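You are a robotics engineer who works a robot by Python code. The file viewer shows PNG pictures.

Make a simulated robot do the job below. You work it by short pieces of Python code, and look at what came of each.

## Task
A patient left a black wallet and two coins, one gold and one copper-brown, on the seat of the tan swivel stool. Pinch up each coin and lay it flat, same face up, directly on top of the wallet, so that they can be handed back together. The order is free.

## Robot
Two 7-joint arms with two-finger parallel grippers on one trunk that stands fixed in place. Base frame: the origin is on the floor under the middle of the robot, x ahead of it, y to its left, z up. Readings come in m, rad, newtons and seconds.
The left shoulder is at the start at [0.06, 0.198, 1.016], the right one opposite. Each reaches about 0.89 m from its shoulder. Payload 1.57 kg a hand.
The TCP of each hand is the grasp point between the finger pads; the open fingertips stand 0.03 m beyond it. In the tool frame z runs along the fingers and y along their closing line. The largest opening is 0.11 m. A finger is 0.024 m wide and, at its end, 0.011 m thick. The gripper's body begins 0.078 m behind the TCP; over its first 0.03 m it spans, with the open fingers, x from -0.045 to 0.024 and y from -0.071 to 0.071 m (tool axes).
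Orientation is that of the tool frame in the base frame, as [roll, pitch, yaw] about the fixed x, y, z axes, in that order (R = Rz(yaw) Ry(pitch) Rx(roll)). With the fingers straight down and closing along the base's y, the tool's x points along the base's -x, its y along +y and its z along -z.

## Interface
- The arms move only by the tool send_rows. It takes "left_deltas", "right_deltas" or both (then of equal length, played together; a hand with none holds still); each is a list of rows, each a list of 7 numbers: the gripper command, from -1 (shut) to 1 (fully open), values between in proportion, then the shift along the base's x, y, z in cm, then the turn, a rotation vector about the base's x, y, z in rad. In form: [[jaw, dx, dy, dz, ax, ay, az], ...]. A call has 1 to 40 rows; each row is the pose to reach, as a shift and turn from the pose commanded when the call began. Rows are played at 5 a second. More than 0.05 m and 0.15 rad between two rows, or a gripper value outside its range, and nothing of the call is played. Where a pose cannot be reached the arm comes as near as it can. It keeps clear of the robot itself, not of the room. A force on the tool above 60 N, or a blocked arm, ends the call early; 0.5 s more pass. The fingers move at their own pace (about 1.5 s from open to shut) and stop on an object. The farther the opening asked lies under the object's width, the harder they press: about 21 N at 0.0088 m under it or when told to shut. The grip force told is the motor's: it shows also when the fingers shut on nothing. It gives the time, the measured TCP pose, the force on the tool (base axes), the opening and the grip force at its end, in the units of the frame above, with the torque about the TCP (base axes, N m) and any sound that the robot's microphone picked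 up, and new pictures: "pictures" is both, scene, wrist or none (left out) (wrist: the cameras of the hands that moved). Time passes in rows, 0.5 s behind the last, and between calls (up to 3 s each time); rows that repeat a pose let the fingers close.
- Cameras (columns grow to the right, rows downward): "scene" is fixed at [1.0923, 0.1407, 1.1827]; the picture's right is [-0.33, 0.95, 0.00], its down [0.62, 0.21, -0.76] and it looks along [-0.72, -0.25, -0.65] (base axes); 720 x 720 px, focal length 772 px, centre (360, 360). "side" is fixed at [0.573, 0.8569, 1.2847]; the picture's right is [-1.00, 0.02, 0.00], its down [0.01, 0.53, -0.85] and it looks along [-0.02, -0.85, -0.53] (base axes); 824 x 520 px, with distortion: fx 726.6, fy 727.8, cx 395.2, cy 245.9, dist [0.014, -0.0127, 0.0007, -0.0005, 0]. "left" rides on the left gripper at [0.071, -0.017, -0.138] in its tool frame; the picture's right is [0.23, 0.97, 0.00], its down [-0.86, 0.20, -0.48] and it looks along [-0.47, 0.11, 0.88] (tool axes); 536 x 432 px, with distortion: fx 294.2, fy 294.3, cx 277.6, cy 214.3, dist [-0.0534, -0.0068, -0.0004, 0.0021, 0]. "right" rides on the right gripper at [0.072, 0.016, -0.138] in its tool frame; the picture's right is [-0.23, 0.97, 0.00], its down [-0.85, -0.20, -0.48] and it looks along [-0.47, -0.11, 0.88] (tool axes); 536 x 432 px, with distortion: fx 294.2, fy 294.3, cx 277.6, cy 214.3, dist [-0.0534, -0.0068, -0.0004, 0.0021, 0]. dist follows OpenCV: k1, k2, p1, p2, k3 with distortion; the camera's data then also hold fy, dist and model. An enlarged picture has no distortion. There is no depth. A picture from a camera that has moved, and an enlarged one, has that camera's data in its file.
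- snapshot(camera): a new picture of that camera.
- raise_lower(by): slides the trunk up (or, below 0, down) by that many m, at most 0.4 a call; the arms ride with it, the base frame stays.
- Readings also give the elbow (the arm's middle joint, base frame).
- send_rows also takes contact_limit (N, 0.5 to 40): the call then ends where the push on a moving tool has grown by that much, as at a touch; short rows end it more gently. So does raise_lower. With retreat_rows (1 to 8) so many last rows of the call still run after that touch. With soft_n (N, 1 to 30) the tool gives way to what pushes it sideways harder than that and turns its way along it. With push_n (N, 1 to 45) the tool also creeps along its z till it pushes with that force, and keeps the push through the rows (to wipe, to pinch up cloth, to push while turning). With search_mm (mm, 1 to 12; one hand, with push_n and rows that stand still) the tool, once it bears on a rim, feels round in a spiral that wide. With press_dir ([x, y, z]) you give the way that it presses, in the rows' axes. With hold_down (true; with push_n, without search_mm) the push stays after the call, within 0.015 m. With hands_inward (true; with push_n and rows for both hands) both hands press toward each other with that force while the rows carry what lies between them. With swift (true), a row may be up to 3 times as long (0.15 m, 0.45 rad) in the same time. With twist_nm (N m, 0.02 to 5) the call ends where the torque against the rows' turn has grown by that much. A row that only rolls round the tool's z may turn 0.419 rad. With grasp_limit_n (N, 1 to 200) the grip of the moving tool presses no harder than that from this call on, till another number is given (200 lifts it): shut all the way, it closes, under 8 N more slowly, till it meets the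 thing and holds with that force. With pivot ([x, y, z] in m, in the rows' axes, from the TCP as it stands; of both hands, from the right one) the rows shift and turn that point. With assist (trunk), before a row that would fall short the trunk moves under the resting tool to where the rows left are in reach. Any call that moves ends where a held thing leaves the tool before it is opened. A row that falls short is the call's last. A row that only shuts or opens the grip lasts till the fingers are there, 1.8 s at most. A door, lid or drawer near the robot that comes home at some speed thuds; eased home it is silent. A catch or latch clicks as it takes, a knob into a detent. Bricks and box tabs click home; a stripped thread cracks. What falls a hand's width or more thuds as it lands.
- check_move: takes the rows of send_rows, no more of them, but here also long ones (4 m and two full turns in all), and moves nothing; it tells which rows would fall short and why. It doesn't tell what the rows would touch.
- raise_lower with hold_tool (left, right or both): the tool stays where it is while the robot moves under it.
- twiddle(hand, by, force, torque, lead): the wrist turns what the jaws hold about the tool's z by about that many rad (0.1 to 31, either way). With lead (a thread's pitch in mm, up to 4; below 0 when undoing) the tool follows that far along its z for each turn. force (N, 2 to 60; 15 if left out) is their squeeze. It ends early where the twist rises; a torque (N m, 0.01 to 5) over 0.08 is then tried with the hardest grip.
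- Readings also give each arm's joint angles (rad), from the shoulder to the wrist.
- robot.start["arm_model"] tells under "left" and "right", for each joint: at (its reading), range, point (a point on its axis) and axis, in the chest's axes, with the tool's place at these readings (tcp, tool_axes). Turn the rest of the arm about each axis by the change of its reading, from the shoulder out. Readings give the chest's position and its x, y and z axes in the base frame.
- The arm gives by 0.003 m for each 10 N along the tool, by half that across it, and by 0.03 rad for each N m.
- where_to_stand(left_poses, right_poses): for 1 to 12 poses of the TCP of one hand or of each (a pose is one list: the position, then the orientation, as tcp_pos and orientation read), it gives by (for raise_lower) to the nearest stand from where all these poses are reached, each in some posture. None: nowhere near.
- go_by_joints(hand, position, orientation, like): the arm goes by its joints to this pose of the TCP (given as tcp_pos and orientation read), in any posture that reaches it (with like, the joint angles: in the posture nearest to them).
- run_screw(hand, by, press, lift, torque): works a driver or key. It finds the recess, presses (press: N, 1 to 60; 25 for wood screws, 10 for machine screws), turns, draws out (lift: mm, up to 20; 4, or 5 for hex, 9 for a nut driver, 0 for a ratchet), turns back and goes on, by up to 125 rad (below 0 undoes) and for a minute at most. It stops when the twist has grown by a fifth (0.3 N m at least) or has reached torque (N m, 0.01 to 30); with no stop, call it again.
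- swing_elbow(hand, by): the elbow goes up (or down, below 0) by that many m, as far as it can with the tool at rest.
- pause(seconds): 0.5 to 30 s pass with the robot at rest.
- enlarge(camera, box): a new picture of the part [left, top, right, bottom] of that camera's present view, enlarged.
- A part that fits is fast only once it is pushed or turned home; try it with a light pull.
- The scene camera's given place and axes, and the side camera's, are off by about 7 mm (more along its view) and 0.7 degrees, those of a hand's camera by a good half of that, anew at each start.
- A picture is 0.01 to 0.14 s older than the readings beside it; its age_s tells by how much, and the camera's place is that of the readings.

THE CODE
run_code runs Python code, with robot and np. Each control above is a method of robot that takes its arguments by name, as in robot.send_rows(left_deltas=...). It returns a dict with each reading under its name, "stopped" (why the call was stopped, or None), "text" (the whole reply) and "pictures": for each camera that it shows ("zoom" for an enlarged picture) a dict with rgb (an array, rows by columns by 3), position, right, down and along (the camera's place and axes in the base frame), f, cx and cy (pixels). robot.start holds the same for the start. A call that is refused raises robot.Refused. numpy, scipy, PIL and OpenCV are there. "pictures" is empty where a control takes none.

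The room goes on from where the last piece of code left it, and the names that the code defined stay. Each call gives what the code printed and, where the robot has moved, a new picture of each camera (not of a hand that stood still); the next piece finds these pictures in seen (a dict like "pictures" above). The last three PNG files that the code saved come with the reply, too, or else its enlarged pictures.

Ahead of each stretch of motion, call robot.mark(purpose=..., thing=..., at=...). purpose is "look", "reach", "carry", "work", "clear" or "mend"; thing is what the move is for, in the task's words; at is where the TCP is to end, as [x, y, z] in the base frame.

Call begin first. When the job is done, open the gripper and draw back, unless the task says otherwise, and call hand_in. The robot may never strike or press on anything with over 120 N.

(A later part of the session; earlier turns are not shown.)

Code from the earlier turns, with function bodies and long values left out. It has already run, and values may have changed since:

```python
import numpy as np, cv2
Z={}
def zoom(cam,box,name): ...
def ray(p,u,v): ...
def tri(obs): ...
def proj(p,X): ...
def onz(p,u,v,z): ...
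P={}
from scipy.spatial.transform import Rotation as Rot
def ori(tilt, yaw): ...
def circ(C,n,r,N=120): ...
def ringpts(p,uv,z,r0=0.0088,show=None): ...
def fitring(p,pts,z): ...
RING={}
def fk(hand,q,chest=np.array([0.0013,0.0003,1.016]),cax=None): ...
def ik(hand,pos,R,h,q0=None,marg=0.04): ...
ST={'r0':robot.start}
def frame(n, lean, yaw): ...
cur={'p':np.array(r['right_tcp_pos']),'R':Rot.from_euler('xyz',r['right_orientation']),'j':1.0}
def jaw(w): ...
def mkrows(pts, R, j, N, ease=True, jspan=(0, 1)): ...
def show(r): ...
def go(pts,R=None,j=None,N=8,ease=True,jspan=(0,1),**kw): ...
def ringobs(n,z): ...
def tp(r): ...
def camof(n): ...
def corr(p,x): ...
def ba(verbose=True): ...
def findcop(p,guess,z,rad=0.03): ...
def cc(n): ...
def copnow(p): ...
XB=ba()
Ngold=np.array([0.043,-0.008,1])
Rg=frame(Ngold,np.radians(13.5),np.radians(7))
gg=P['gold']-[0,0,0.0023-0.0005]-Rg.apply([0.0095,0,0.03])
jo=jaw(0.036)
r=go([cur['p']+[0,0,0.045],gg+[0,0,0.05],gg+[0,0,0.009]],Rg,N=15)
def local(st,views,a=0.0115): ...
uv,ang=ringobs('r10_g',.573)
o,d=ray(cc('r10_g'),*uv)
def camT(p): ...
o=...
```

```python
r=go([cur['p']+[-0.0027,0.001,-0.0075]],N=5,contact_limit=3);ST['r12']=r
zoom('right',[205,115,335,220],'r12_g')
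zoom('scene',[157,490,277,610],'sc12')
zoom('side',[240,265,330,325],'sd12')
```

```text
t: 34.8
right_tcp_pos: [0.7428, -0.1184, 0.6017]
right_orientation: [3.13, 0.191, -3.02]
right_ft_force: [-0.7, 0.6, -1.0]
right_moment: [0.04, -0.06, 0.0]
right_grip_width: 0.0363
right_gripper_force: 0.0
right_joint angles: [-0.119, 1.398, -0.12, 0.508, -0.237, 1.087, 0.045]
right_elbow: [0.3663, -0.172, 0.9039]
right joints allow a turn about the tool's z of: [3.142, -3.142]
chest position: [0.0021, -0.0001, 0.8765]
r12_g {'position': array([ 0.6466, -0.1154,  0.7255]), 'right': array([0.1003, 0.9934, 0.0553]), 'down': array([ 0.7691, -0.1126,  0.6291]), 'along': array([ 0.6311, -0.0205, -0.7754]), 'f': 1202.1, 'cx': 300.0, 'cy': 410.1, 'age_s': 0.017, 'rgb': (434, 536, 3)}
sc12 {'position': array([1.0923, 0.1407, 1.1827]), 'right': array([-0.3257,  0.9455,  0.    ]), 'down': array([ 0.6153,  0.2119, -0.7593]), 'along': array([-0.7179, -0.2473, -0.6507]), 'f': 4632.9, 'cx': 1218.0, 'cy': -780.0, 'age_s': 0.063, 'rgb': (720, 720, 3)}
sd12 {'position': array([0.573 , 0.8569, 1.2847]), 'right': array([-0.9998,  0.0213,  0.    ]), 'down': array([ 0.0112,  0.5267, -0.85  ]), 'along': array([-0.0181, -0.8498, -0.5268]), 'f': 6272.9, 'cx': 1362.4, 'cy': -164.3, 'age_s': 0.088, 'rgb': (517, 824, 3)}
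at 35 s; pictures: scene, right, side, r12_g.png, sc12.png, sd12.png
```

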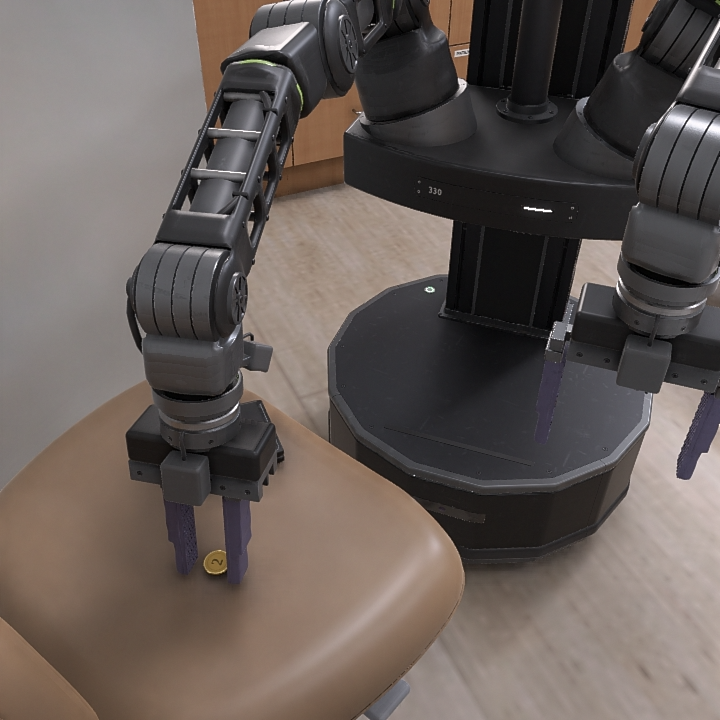

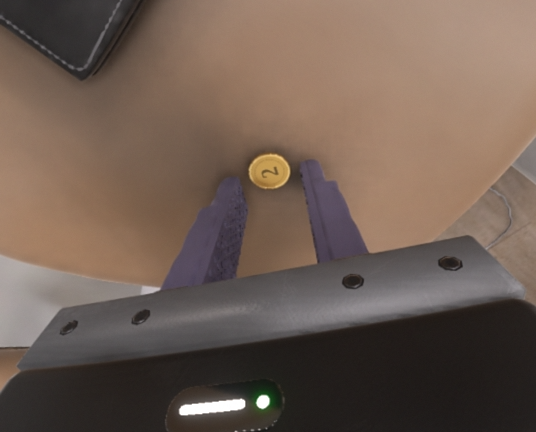

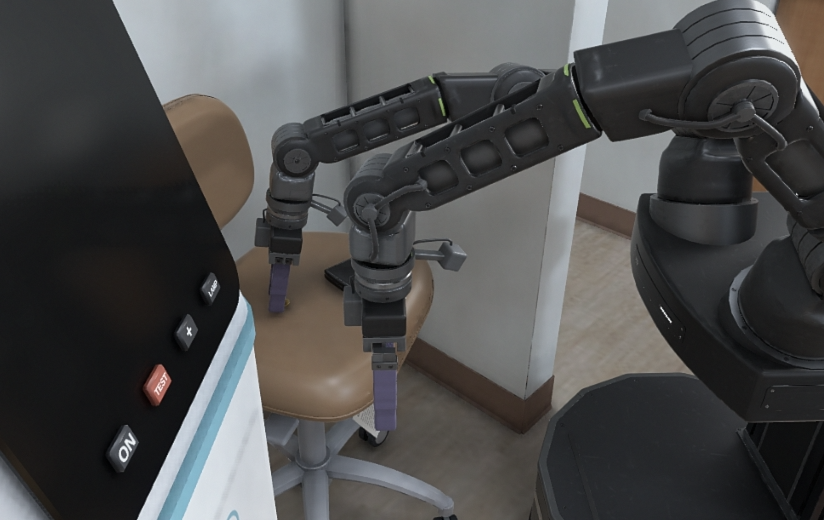

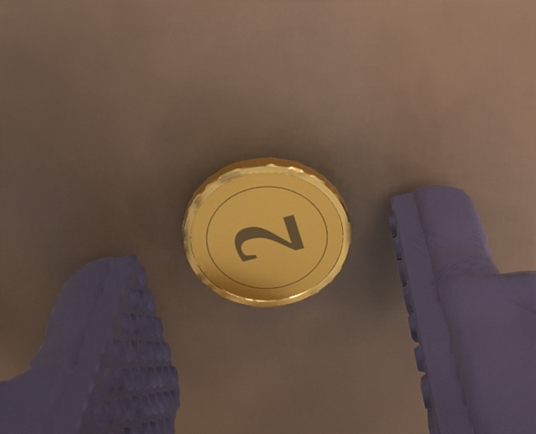

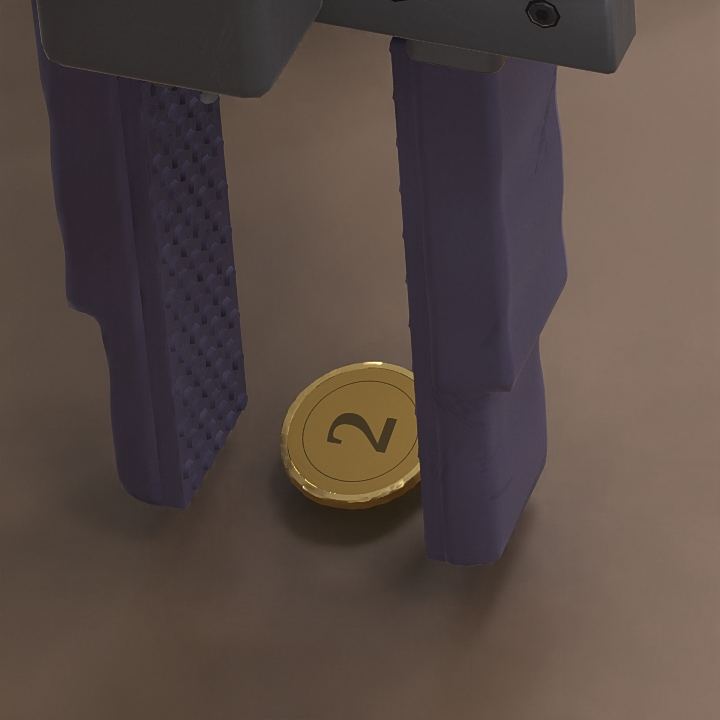

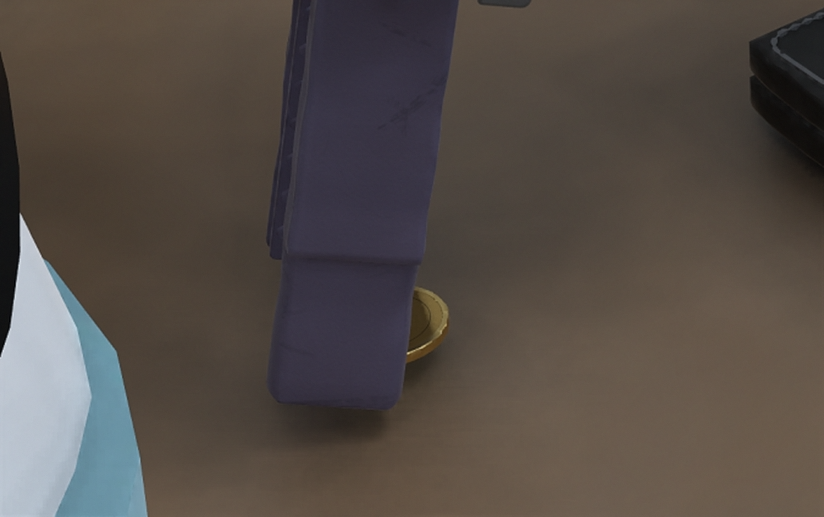

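```python
Xg=local('r12',[('r12_g',(267,238),[(1,-1,135,256),(1,1,391,197.5)]),('sc12',(361,430),[(-1,-1,184,507),(1,-1,246.5,404),(-1,1,427,558)])])
p_,R_,w=tp(ST['r12']);loc=R_.inv().apply(Xg-p_)
if 0.0075<loc[0]<0.0108:
    jc=jaw(0.019)
    r=robot.send_rows(right_deltas=[[cur['j'],0,0,0,0,0,0]]*4+[[jc,0,0,0,0,0,0]]*2,push_n=2.5);show(r);ST['r13']=r
    cur['j']=jc;cur['p']=np.array(r['right_tcp_pos'])
    zoom('right',[205,115,335,220],'r13_g')
    zoom('scene',[157,490,277,610],'sc13')
    zoom('side',[240,265,330,325],'sd13')
```

```text
r12_g [[-8.0, -14.6], [-8.6, -13.8]]
sc12 [[6.5, -4.4], [4.9, -8.4], [4.6, -7.7]]
coin [ 0.7386 -0.1182  0.571 ] tool [0.0099 0.0004 0.0293] [array([-0. ,  0.1, -0. ]), array([ 0. , -0.1,  0. ])]
t: 36.7
right_tcp_pos: [0.7422, -0.1174, 0.6019]
right_orientation: [3.13, 0.191, -3.02]
right_ft_force: [0.0, 0.5, 2.7]
right_mean force: [-0.16, -0.06, 2.61]
right_moment: [0.03, 0.0, 0.0]
right_grip_width: 0.0232
right_gripper_force: 10.1
right_joint angles: [-0.119, 1.4, -0.12, 0.506, -0.236, 1.087, 0.045]
right_elbow: [0.3702, -0.1736, 0.9033]
right joints allow a turn about the tool's z of: [3.142, -3.142]
chest position: [0.0019, 0.0, 0.8765]
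r13_g {'position': array([ 0.6454, -0.1159,  0.7243]), 'right': array([0.0995, 0.9936, 0.0548]), 'down': array([ 0.7695, -0.1117,  0.6288]), 'along': array([ 0.6308, -0.0204, -0.7757]), 'f': 1202.1, 'cx': 300.0, 'cy': 410.1, 'age_s': 0.028, 'rgb': (434, 536, 3)}
sc13 {'position': array([1.0923, 0.1407, 1.1827]), 'right': array([-0.3257,  0.9455,  0.    ]), 'down': array([ 0.6153,  0.2119, -0.7593]), 'along': array([-0.7179, -0.2473, -0.6507]), 'f': 4632.9, 'cx': 1218.0, 'cy': -780.0, 'age_s': 0.107, 'rgb': (720, 720, 3)}
sd13 {'position': array([0.573 , 0.8569, 1.2847]), 'right': array([-0.9998,  0.0213,  0.    ]), 'down': array([ 0.0112,  0.5267, -0.85  ]), 'along': array([-0.0181, -0.8498, -0.5268]), 'f': 6272.9, 'cx': 1362.4, 'cy': -164.3, 'age_s': 0.066, 'rgb': (517, 824, 3)}
at 37 s; pictures: scene, right, side, r13_g.png, sc13.png, sd13.png
```

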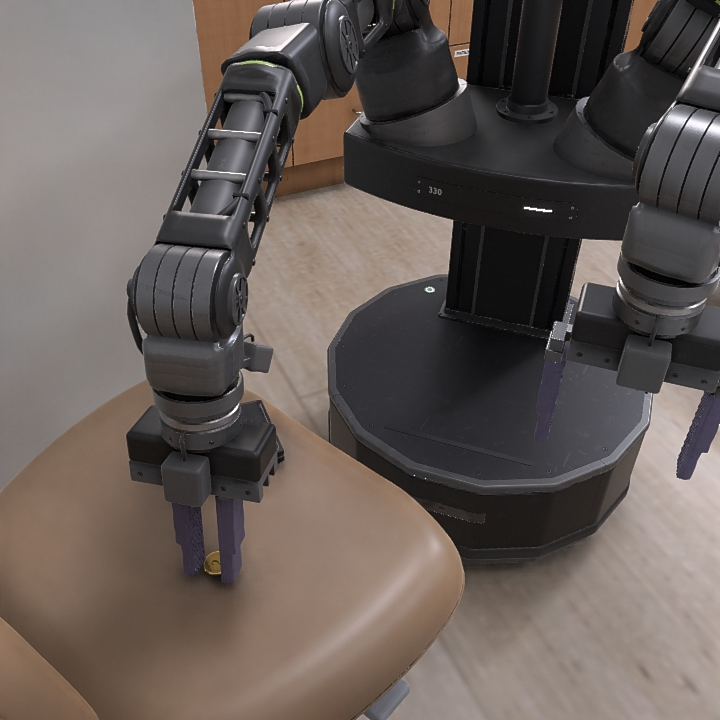

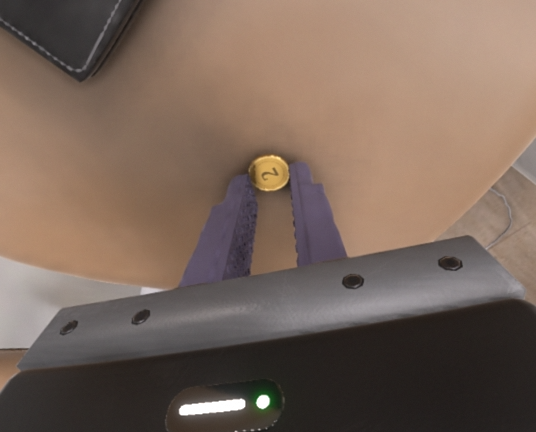

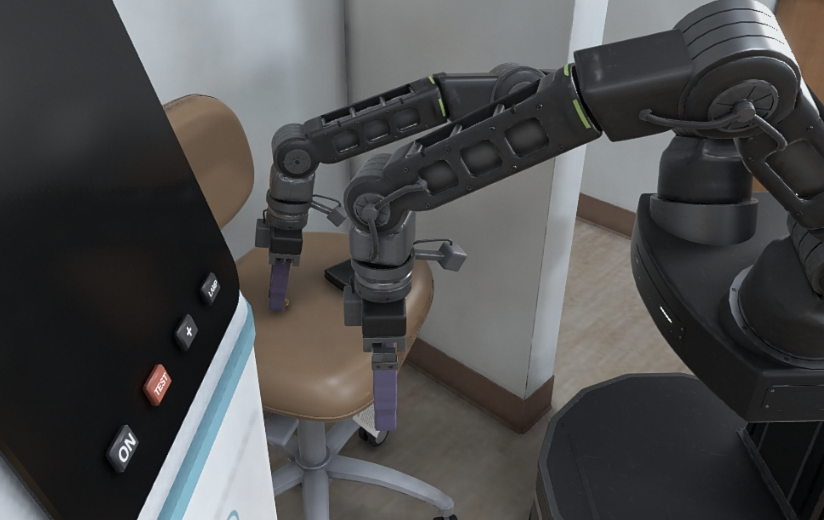

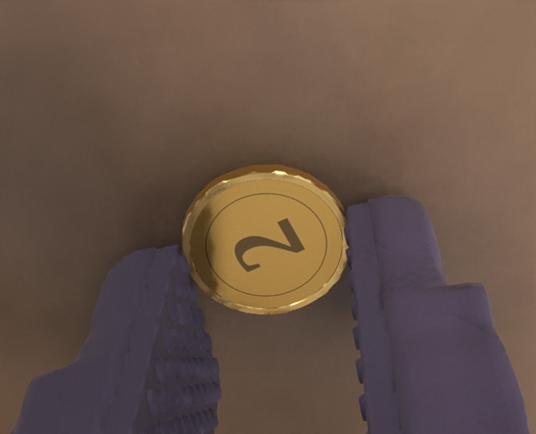

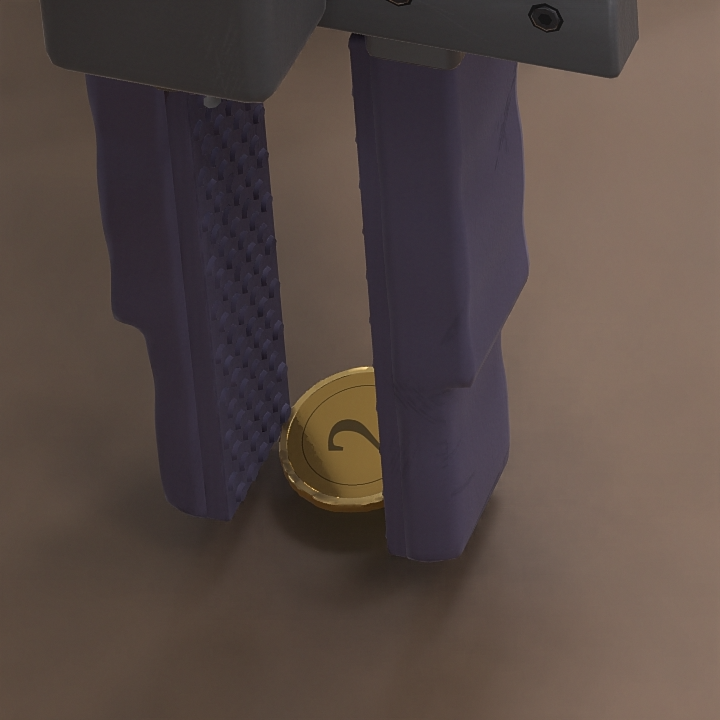

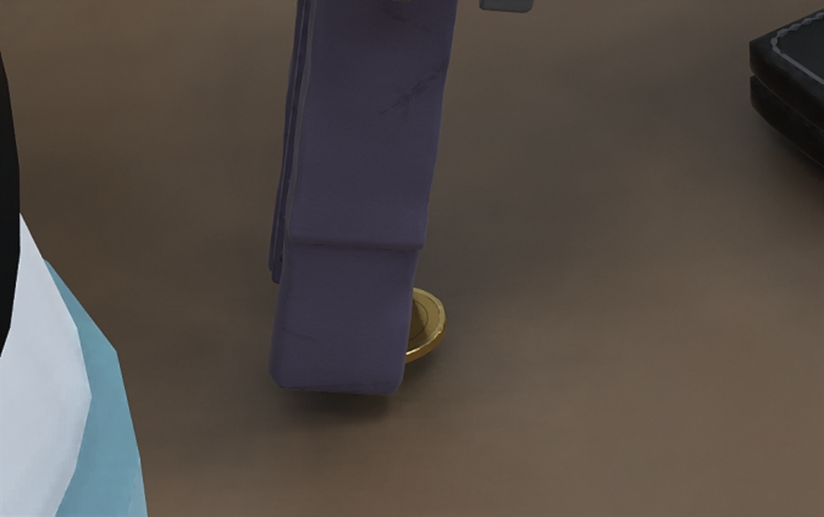

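```python
RING['r13_g']=ringpts(Z['r13_g'],(266.5,244.5),.573);x,sd=fitring(Z['r13_g'],RING['r13_g'],.573);print(x,sd)
Xg=local('r13',[('r13_g',(266.5,244.5),[(1,-1,179,245),(1,1,346,207.5)]),('sc13',(361,434),[(-1,-1,229,521),(-1,1,388,553)])])
ng=np.array([x[2],x[3],1]);ng/=np.linalg.norm(ng);nw=np.array([-0.033,-0.005,1]);nw/=np.linalg.norm(nw)
assert sd<0.05 and abs(x[2]-0.044)<0.08
Rp=Rot.from_rotvec(np.cross(ng,nw))*Rg
Tg=np.array([0.620,-0.189,0.582])
pg=Tg-Rp.apply([0.0095,0,0.0305])
robot.mark(purpose='carry',thing='gold coin',at=list(pg))
r=go([cur['p']+[0,0,0.045],pg+[0,0,0.04],pg+[0,0,0.011]],Rp,N=15);ST['r14']=r
zoom('right',[205,115,335,220],'r14_g')
zoom('scene',[150,370,310,530],'sc14')
```

```text
[ 0.7371 -0.1218  0.0275 -0.0095  0.0088] 0.011260590429707423
r13_g [[1.8, -5.5], [3.1, -5.7]]
sc13 [[10.5, -12.3], [9.5, -13.0]]
coin [ 0.7386 -0.1173  0.572 ] tool [0.0091 0.0002 0.0287] [array([ 0., -0.,  0.]), array([-0.,  0., -0.])]
t: 39.9
right_tcp_pos: [0.6213, -0.1883, 0.6235]
right_orientation: [3.134, 0.253, -3.017]
right_ft_force: [0.4, -0.6, 0.7]
right_moment: [-0.01, 0.01, 0.0]
right_grip_width: 0.0232
right_gripper_force: 10.9
right_joint angles: [-0.145, 0.773, -0.209, 1.602, -0.316, 0.541, 0.094]
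right_elbow: [0.3003, -0.2404, 1.0705]
right joints allow a turn about the tool's z of: [3.84, -3.491]
chest position: [0.0018, -0.0003, 0.8765]
r14_g {'position': array([ 0.5176, -0.1866,  0.7401]), 'right': array([0.0964, 0.9936, 0.0603]), 'down': array([ 0.7284, -0.1117,  0.676 ]), 'along': array([ 0.6783, -0.0212, -0.7344]), 'f': 1202.1, 'cx': 300.0, 'cy': 410.1, 'age_s': 0.018, 'rgb': (434, 536, 3)}
sc14 {'position': array([1.0923, 0.1407, 1.1827]), 'right': array([-0.3257,  0.9455,  0.    ]), 'down': array([ 0.6153,  0.2119, -0.7593]), 'along': array([-0.7179, -0.2473, -0.6507]), 'f': 3474.7, 'cx': 945.0, 'cy': -45.0, 'age_s': 0.097, 'rgb': (720, 720, 3)}
at 40 s; pictures: scene, right, side, r14_g.png, sc14.png
```

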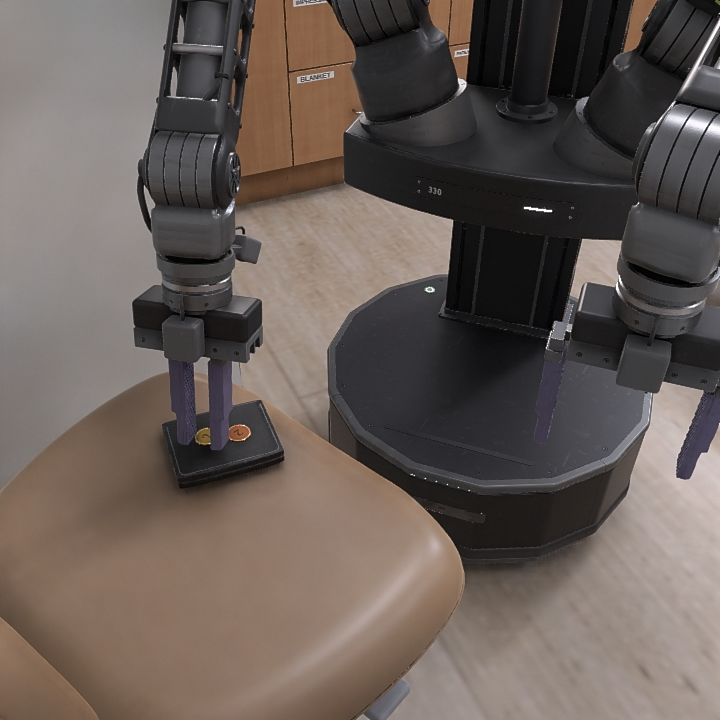

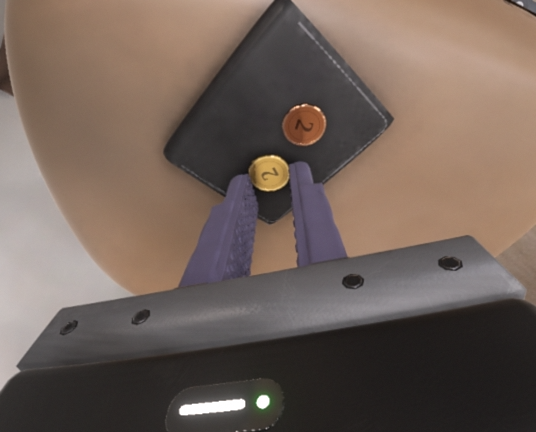

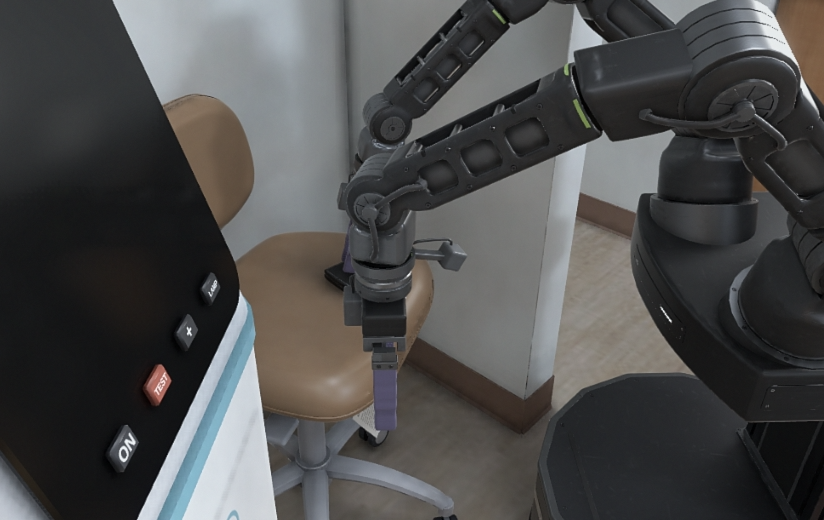

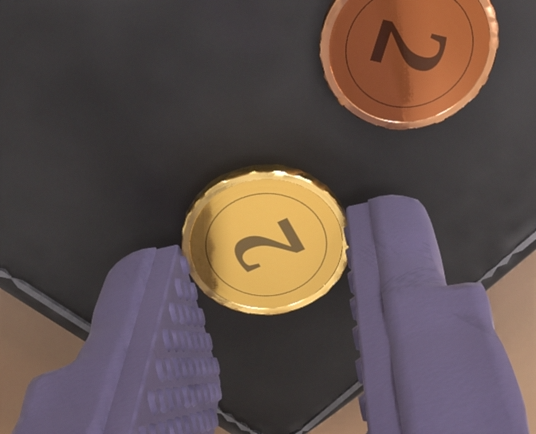

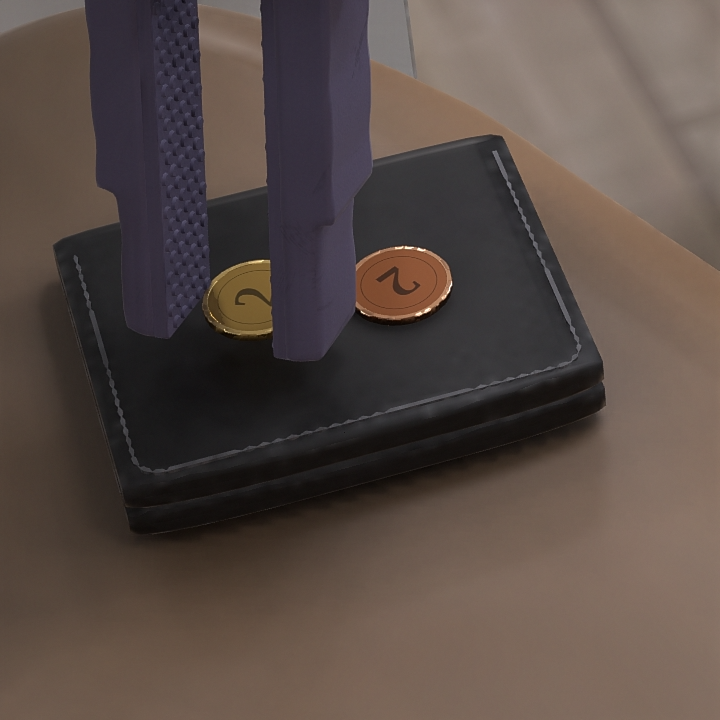

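```python
q=cc('sc14')
print('cop',onz(q,404,283,0.584),'A',onz(q,494,152,.581),'B',onz(q,75,256,.583),'C',onz(q,577,358,.583),'D',onz(q,140,467,.5845))
pg=pg+[0.001,-0.005,0]
robot.mark(purpose='carry',thing='gold coin',at=list(pg))
j=cur['j']
rows=[[j,0.03,-0.15,-0.15,0,0,0],[j,0.07,-0.35,-0.35,0,0,0],[j,0.1,-0.48,-0.55,0,0,0]]+[[j,0.1,-0.5,z,0,0,0] for z in (-0.7,-0.8,-0.88,-0.96,-1.04,-1.12,-1.2,-1.28)]
r=robot.send_rows(right_deltas=rows,contact_limit=2);show(r);ST['r15']=r
cur['p']=np.array(r['right_tcp_pos'])
zoom('right',[205,115,335,220],'r15_g')
zoom('scene',[150,370,310,530],'sc15')
```

```text
cop [ 0.5973 -0.1654  0.584 ] A [ 0.5474 -0.1663  0.581 ] B [ 0.6151 -0.2426  0.583 ] C [ 0.6042 -0.1182  0.583 ] D [ 0.6682 -0.1945  0.5845]
t: 42.1
right_tcp_pos: [0.6222, -0.1957, 0.6145]
right_orientation: [3.134, 0.253, -3.017]
right_ft_force: [0.6, 0.9, 0.0]
right_moment: [0.0, 0.02, -0.02]
right_grip_width: 0.0232
right_gripper_force: 10.7
right_joint angles: [-0.126, 0.789, -0.208, 1.597, -0.314, 0.527, 0.082]
right_elbow: [0.2995, -0.2418, 1.0661]
right joints allow a turn about the tool's z of: [3.84, -3.491]
chest position: [0.0017, -0.0003, 0.8764]
stopped in row 9 (right hand): the force on the tool changed by as much as was asked; the commanded pose now lies on the row's line, as far along as the tool got
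r15_g {'position': array([ 0.5164, -0.1954,  0.7326]), 'right': array([0.0964, 0.9935, 0.0605]), 'down': array([ 0.7293, -0.1118,  0.675 ]), 'along': array([ 0.6775, -0.0211, -0.7353]), 'f': 1202.1, 'cx': 300.0, 'cy': 410.1, 'age_s': 0.024, 'rgb': (434, 536, 3)}
sc15 {'position': array([1.0923, 0.1407, 1.1827]), 'right': array([-0.3257,  0.9455,  0.    ]), 'down': array([ 0.6153,  0.2119, -0.7593]), 'along': array([-0.7179, -0.2473, -0.6507]), 'f': 3474.7, 'cx': 945.0, 'cy': -45.0, 'age_s': 0.103, 'rgb': (720, 720, 3)}
at 42 s; pictures: scene, right, side, r15_g.png, sc15.png
```

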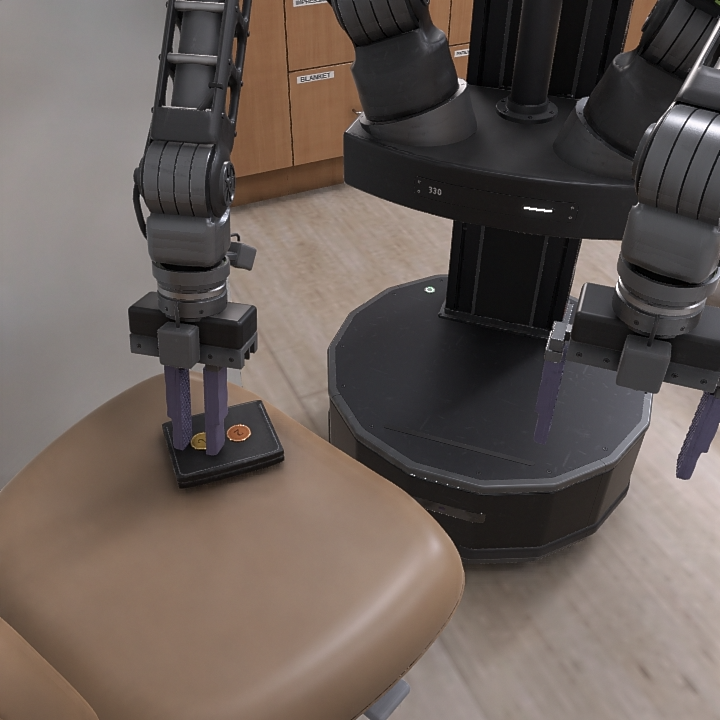

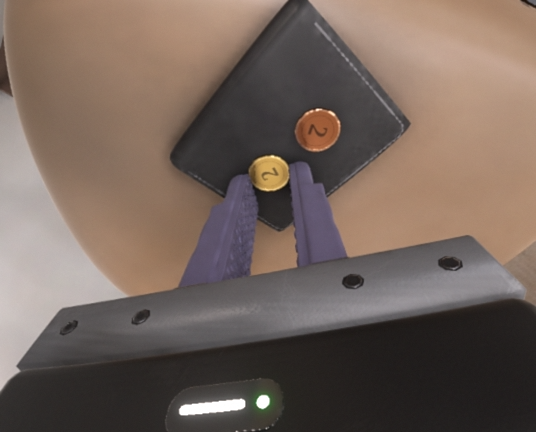

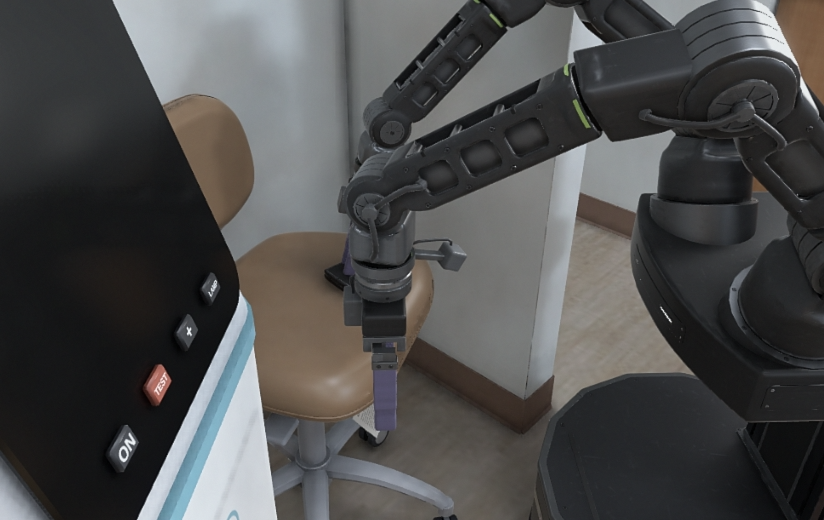

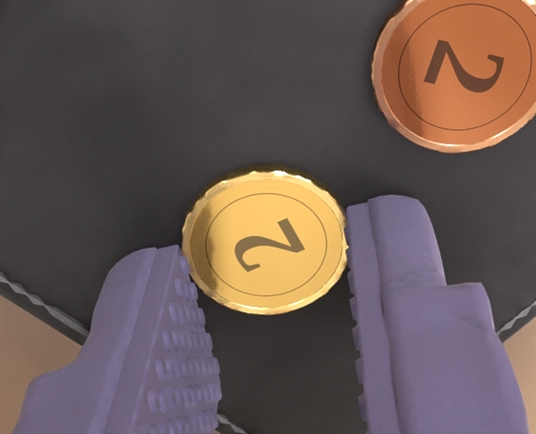

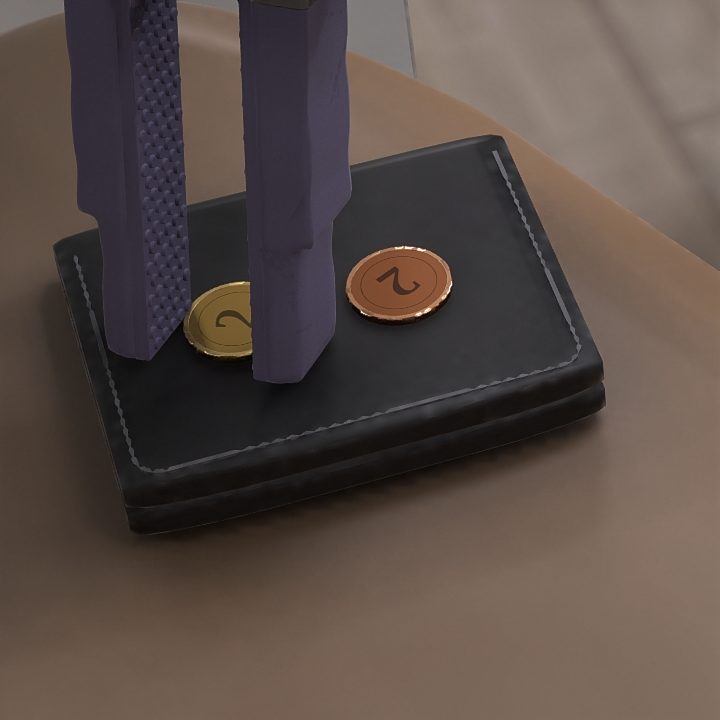

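```python
up=cur['p']+[-0.01,0,0.13]
robot.mark(purpose='clear',thing='gold coin',at=list(up))
jo=jaw(0.033)
r=robot.send_rows(right_deltas=[[jo,0,0,0,0,0,0]]);print(r['right_grip_width']);cur['j']=jo
r=go([cur['p']+[0,0,0.06],up],j=1.0,N=10,jspan=(0.25,0.95))
zoom('scene',[150,370,310,530],'sc16')
u,v=proj(robot.snapshot(camera='right')['pictures']['right'],[0.608,-0.182,0.583]);print(u,v)
zoom('right',[int(u)-50,max(0,int(v)-40),int(u)+50,int(v)+40],'r16')
```

```text
0.0333
t: 45.3
right_tcp_pos: [0.6125, -0.1943, 0.7453]
right_orientation: [3.134, 0.255, -3.017]
right_ft_force: [0.3, 0.7, 0.5]
right_moment: [0.0, 0.01, 0.0]
right_grip_width: 0.1095
right_gripper_force: 0.1
right_joint angles: [-0.211, 0.538, -0.194, 1.599, -0.309, 0.791, 0.079]
right_elbow: [0.2436, -0.2525, 1.1215]
right joints allow a turn about the tool's z of: [3.84, -3.491]
chest position: [0.0017, -0.0003, 0.8765]
sc16 {'position': array([1.0923, 0.1407, 1.1827]), 'right': array([-0.3257,  0.9455,  0.    ]), 'down': array([ 0.6153,  0.2119, -0.7593]), 'along': array([-0.7179, -0.2473, -0.6507]), 'f': 3474.7, 'cx': 945.0, 'cy': -45.0, 'age_s': 0.063, 'rgb': (720, 720, 3)}
279.99933633056105 91.0681333354704
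r16 {'position': array([ 0.5063, -0.1918,  0.8611]), 'right': array([0.0957, 0.9935, 0.0623]), 'down': array([ 0.7275, -0.1126,  0.6768]), 'along': array([ 0.6795, -0.0194, -0.7335]), 'f': 1539.6, 'cx': 261.8, 'cy': 871.2, 'age_s': 0.017, 'rgb': (434, 536, 3)}
at 45 s; pictures: scene, right, side, sc16.png, r16.png
```

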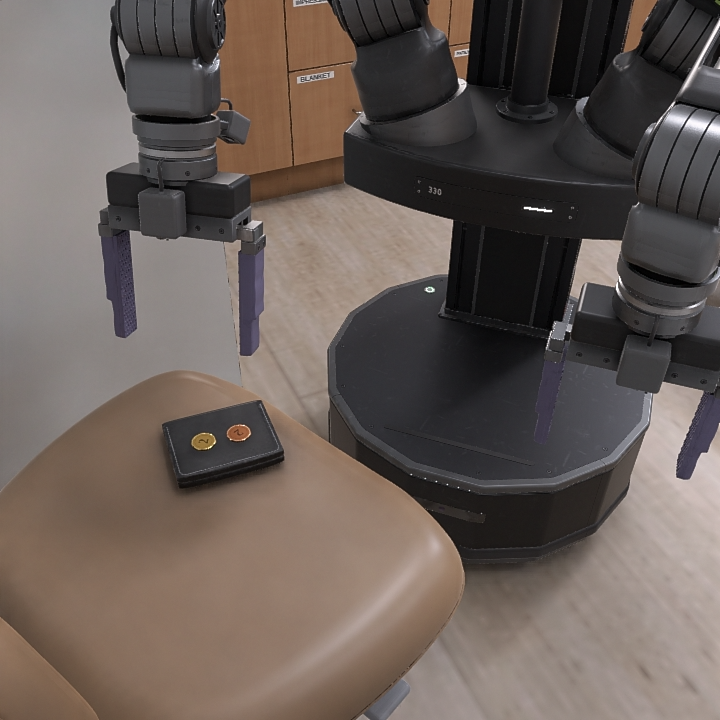

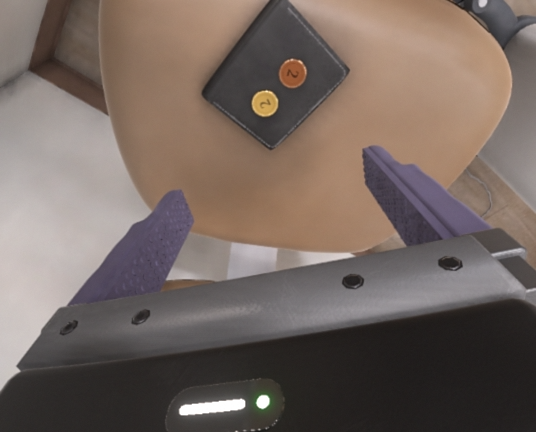

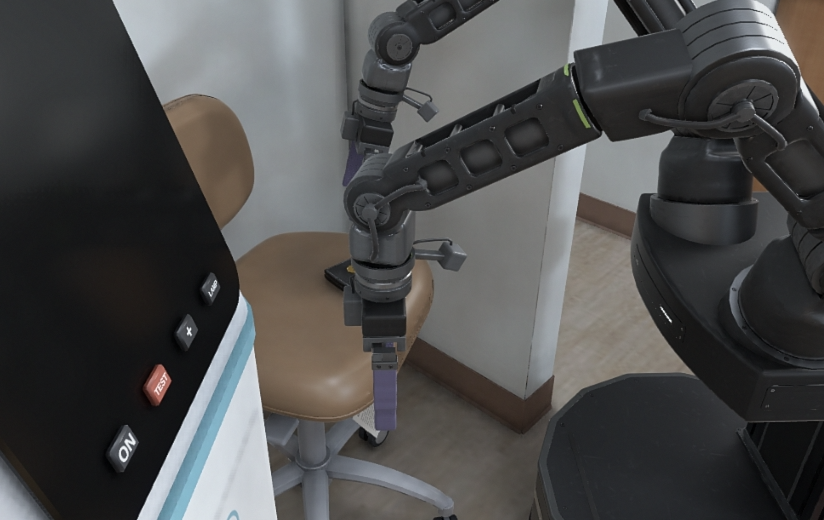

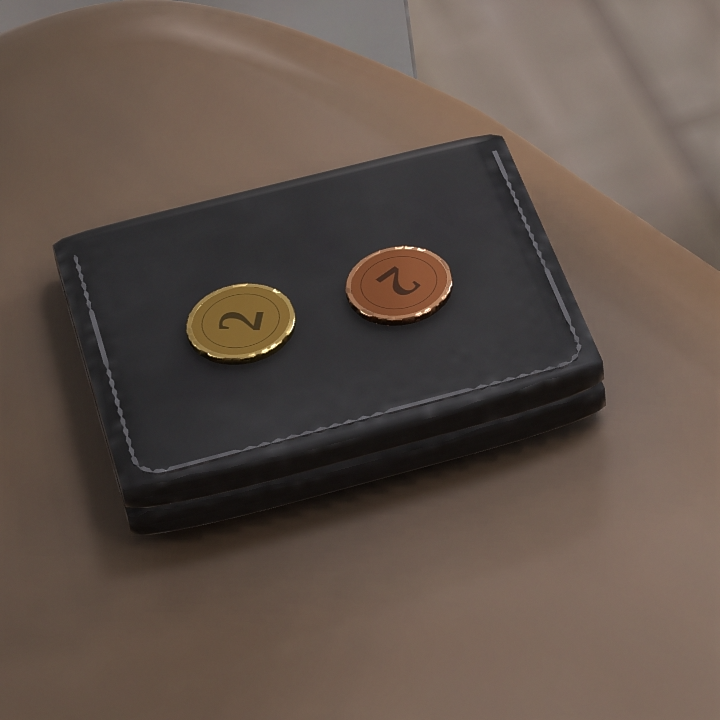

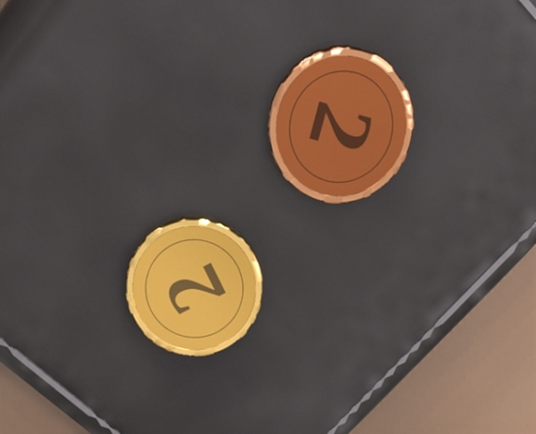

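```python
robot.pause(seconds=2)
zoom('scene',[150,370,310,530],'sc17')
for n in ['sc16','sc17']:
    for uv in [(241,321),(399.5,283)]:
        print(n,fitring(Z[n],ringpts(Z[n],uv,.588),.588))
```

```text
sc17 {'position': array([1.0923, 0.1407, 1.1827]), 'right': array([-0.3257,  0.9455,  0.    ]), 'down': array([ 0.6153,  0.2119, -0.7593]), 'along': array([-0.7179, -0.2473, -0.6507]), 'f': 3474.7, 'cx': 945.0, 'cy': -45.0, 'age_s': 0.124, 'rgb': (720, 720, 3)}
sc16 (array([ 0.6143, -0.1986, -0.0399, -0.002 ,  0.0089]), np.float64(0.03052935893476799))
sc16 (array([ 0.591 , -0.169 , -0.0388, -0.0016,  0.0089]), np.float64(0.03136733315989906))
sc17 (array([ 0.6143, -0.1986, -0.0403, -0.0021,  0.0089]), np.float64(0.029902577782873276))
sc17 (array([ 0.591 , -0.169 , -0.0388, -0.0018,  0.0089]), np.float64(0.03233588286574025))
at 47 s; pictures: scene, side, sc17.png
```

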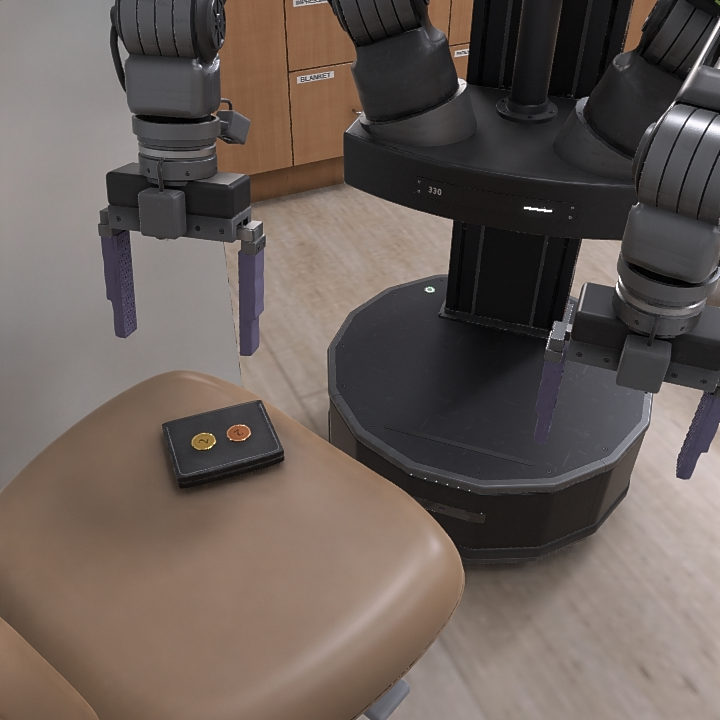

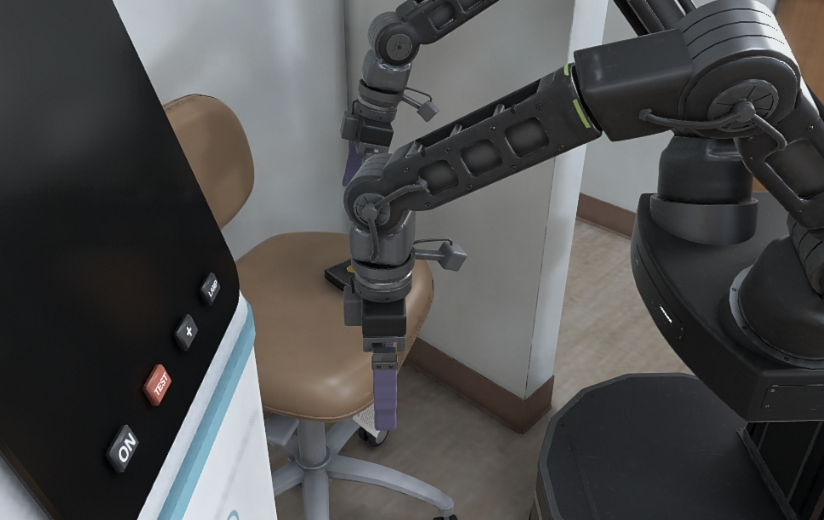

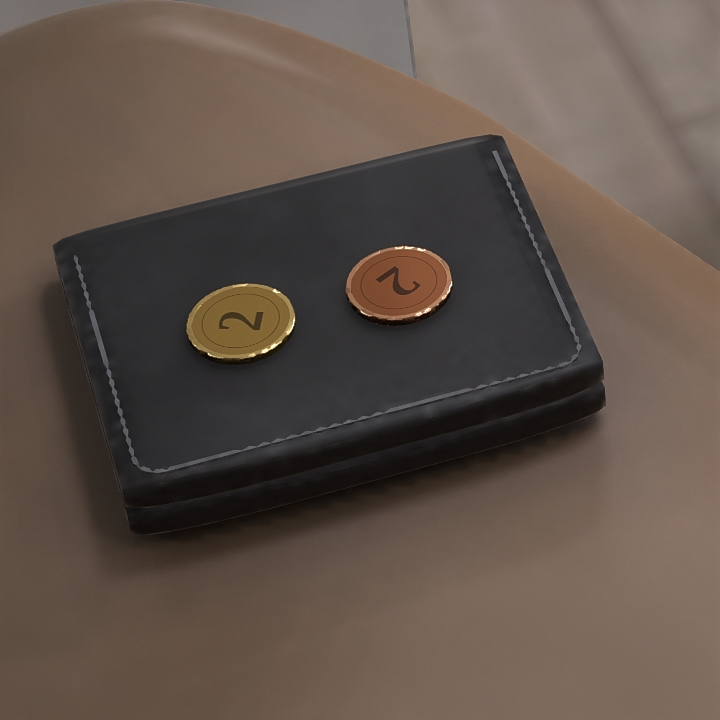

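Request:
hand_in()

```text
Handed in.
```

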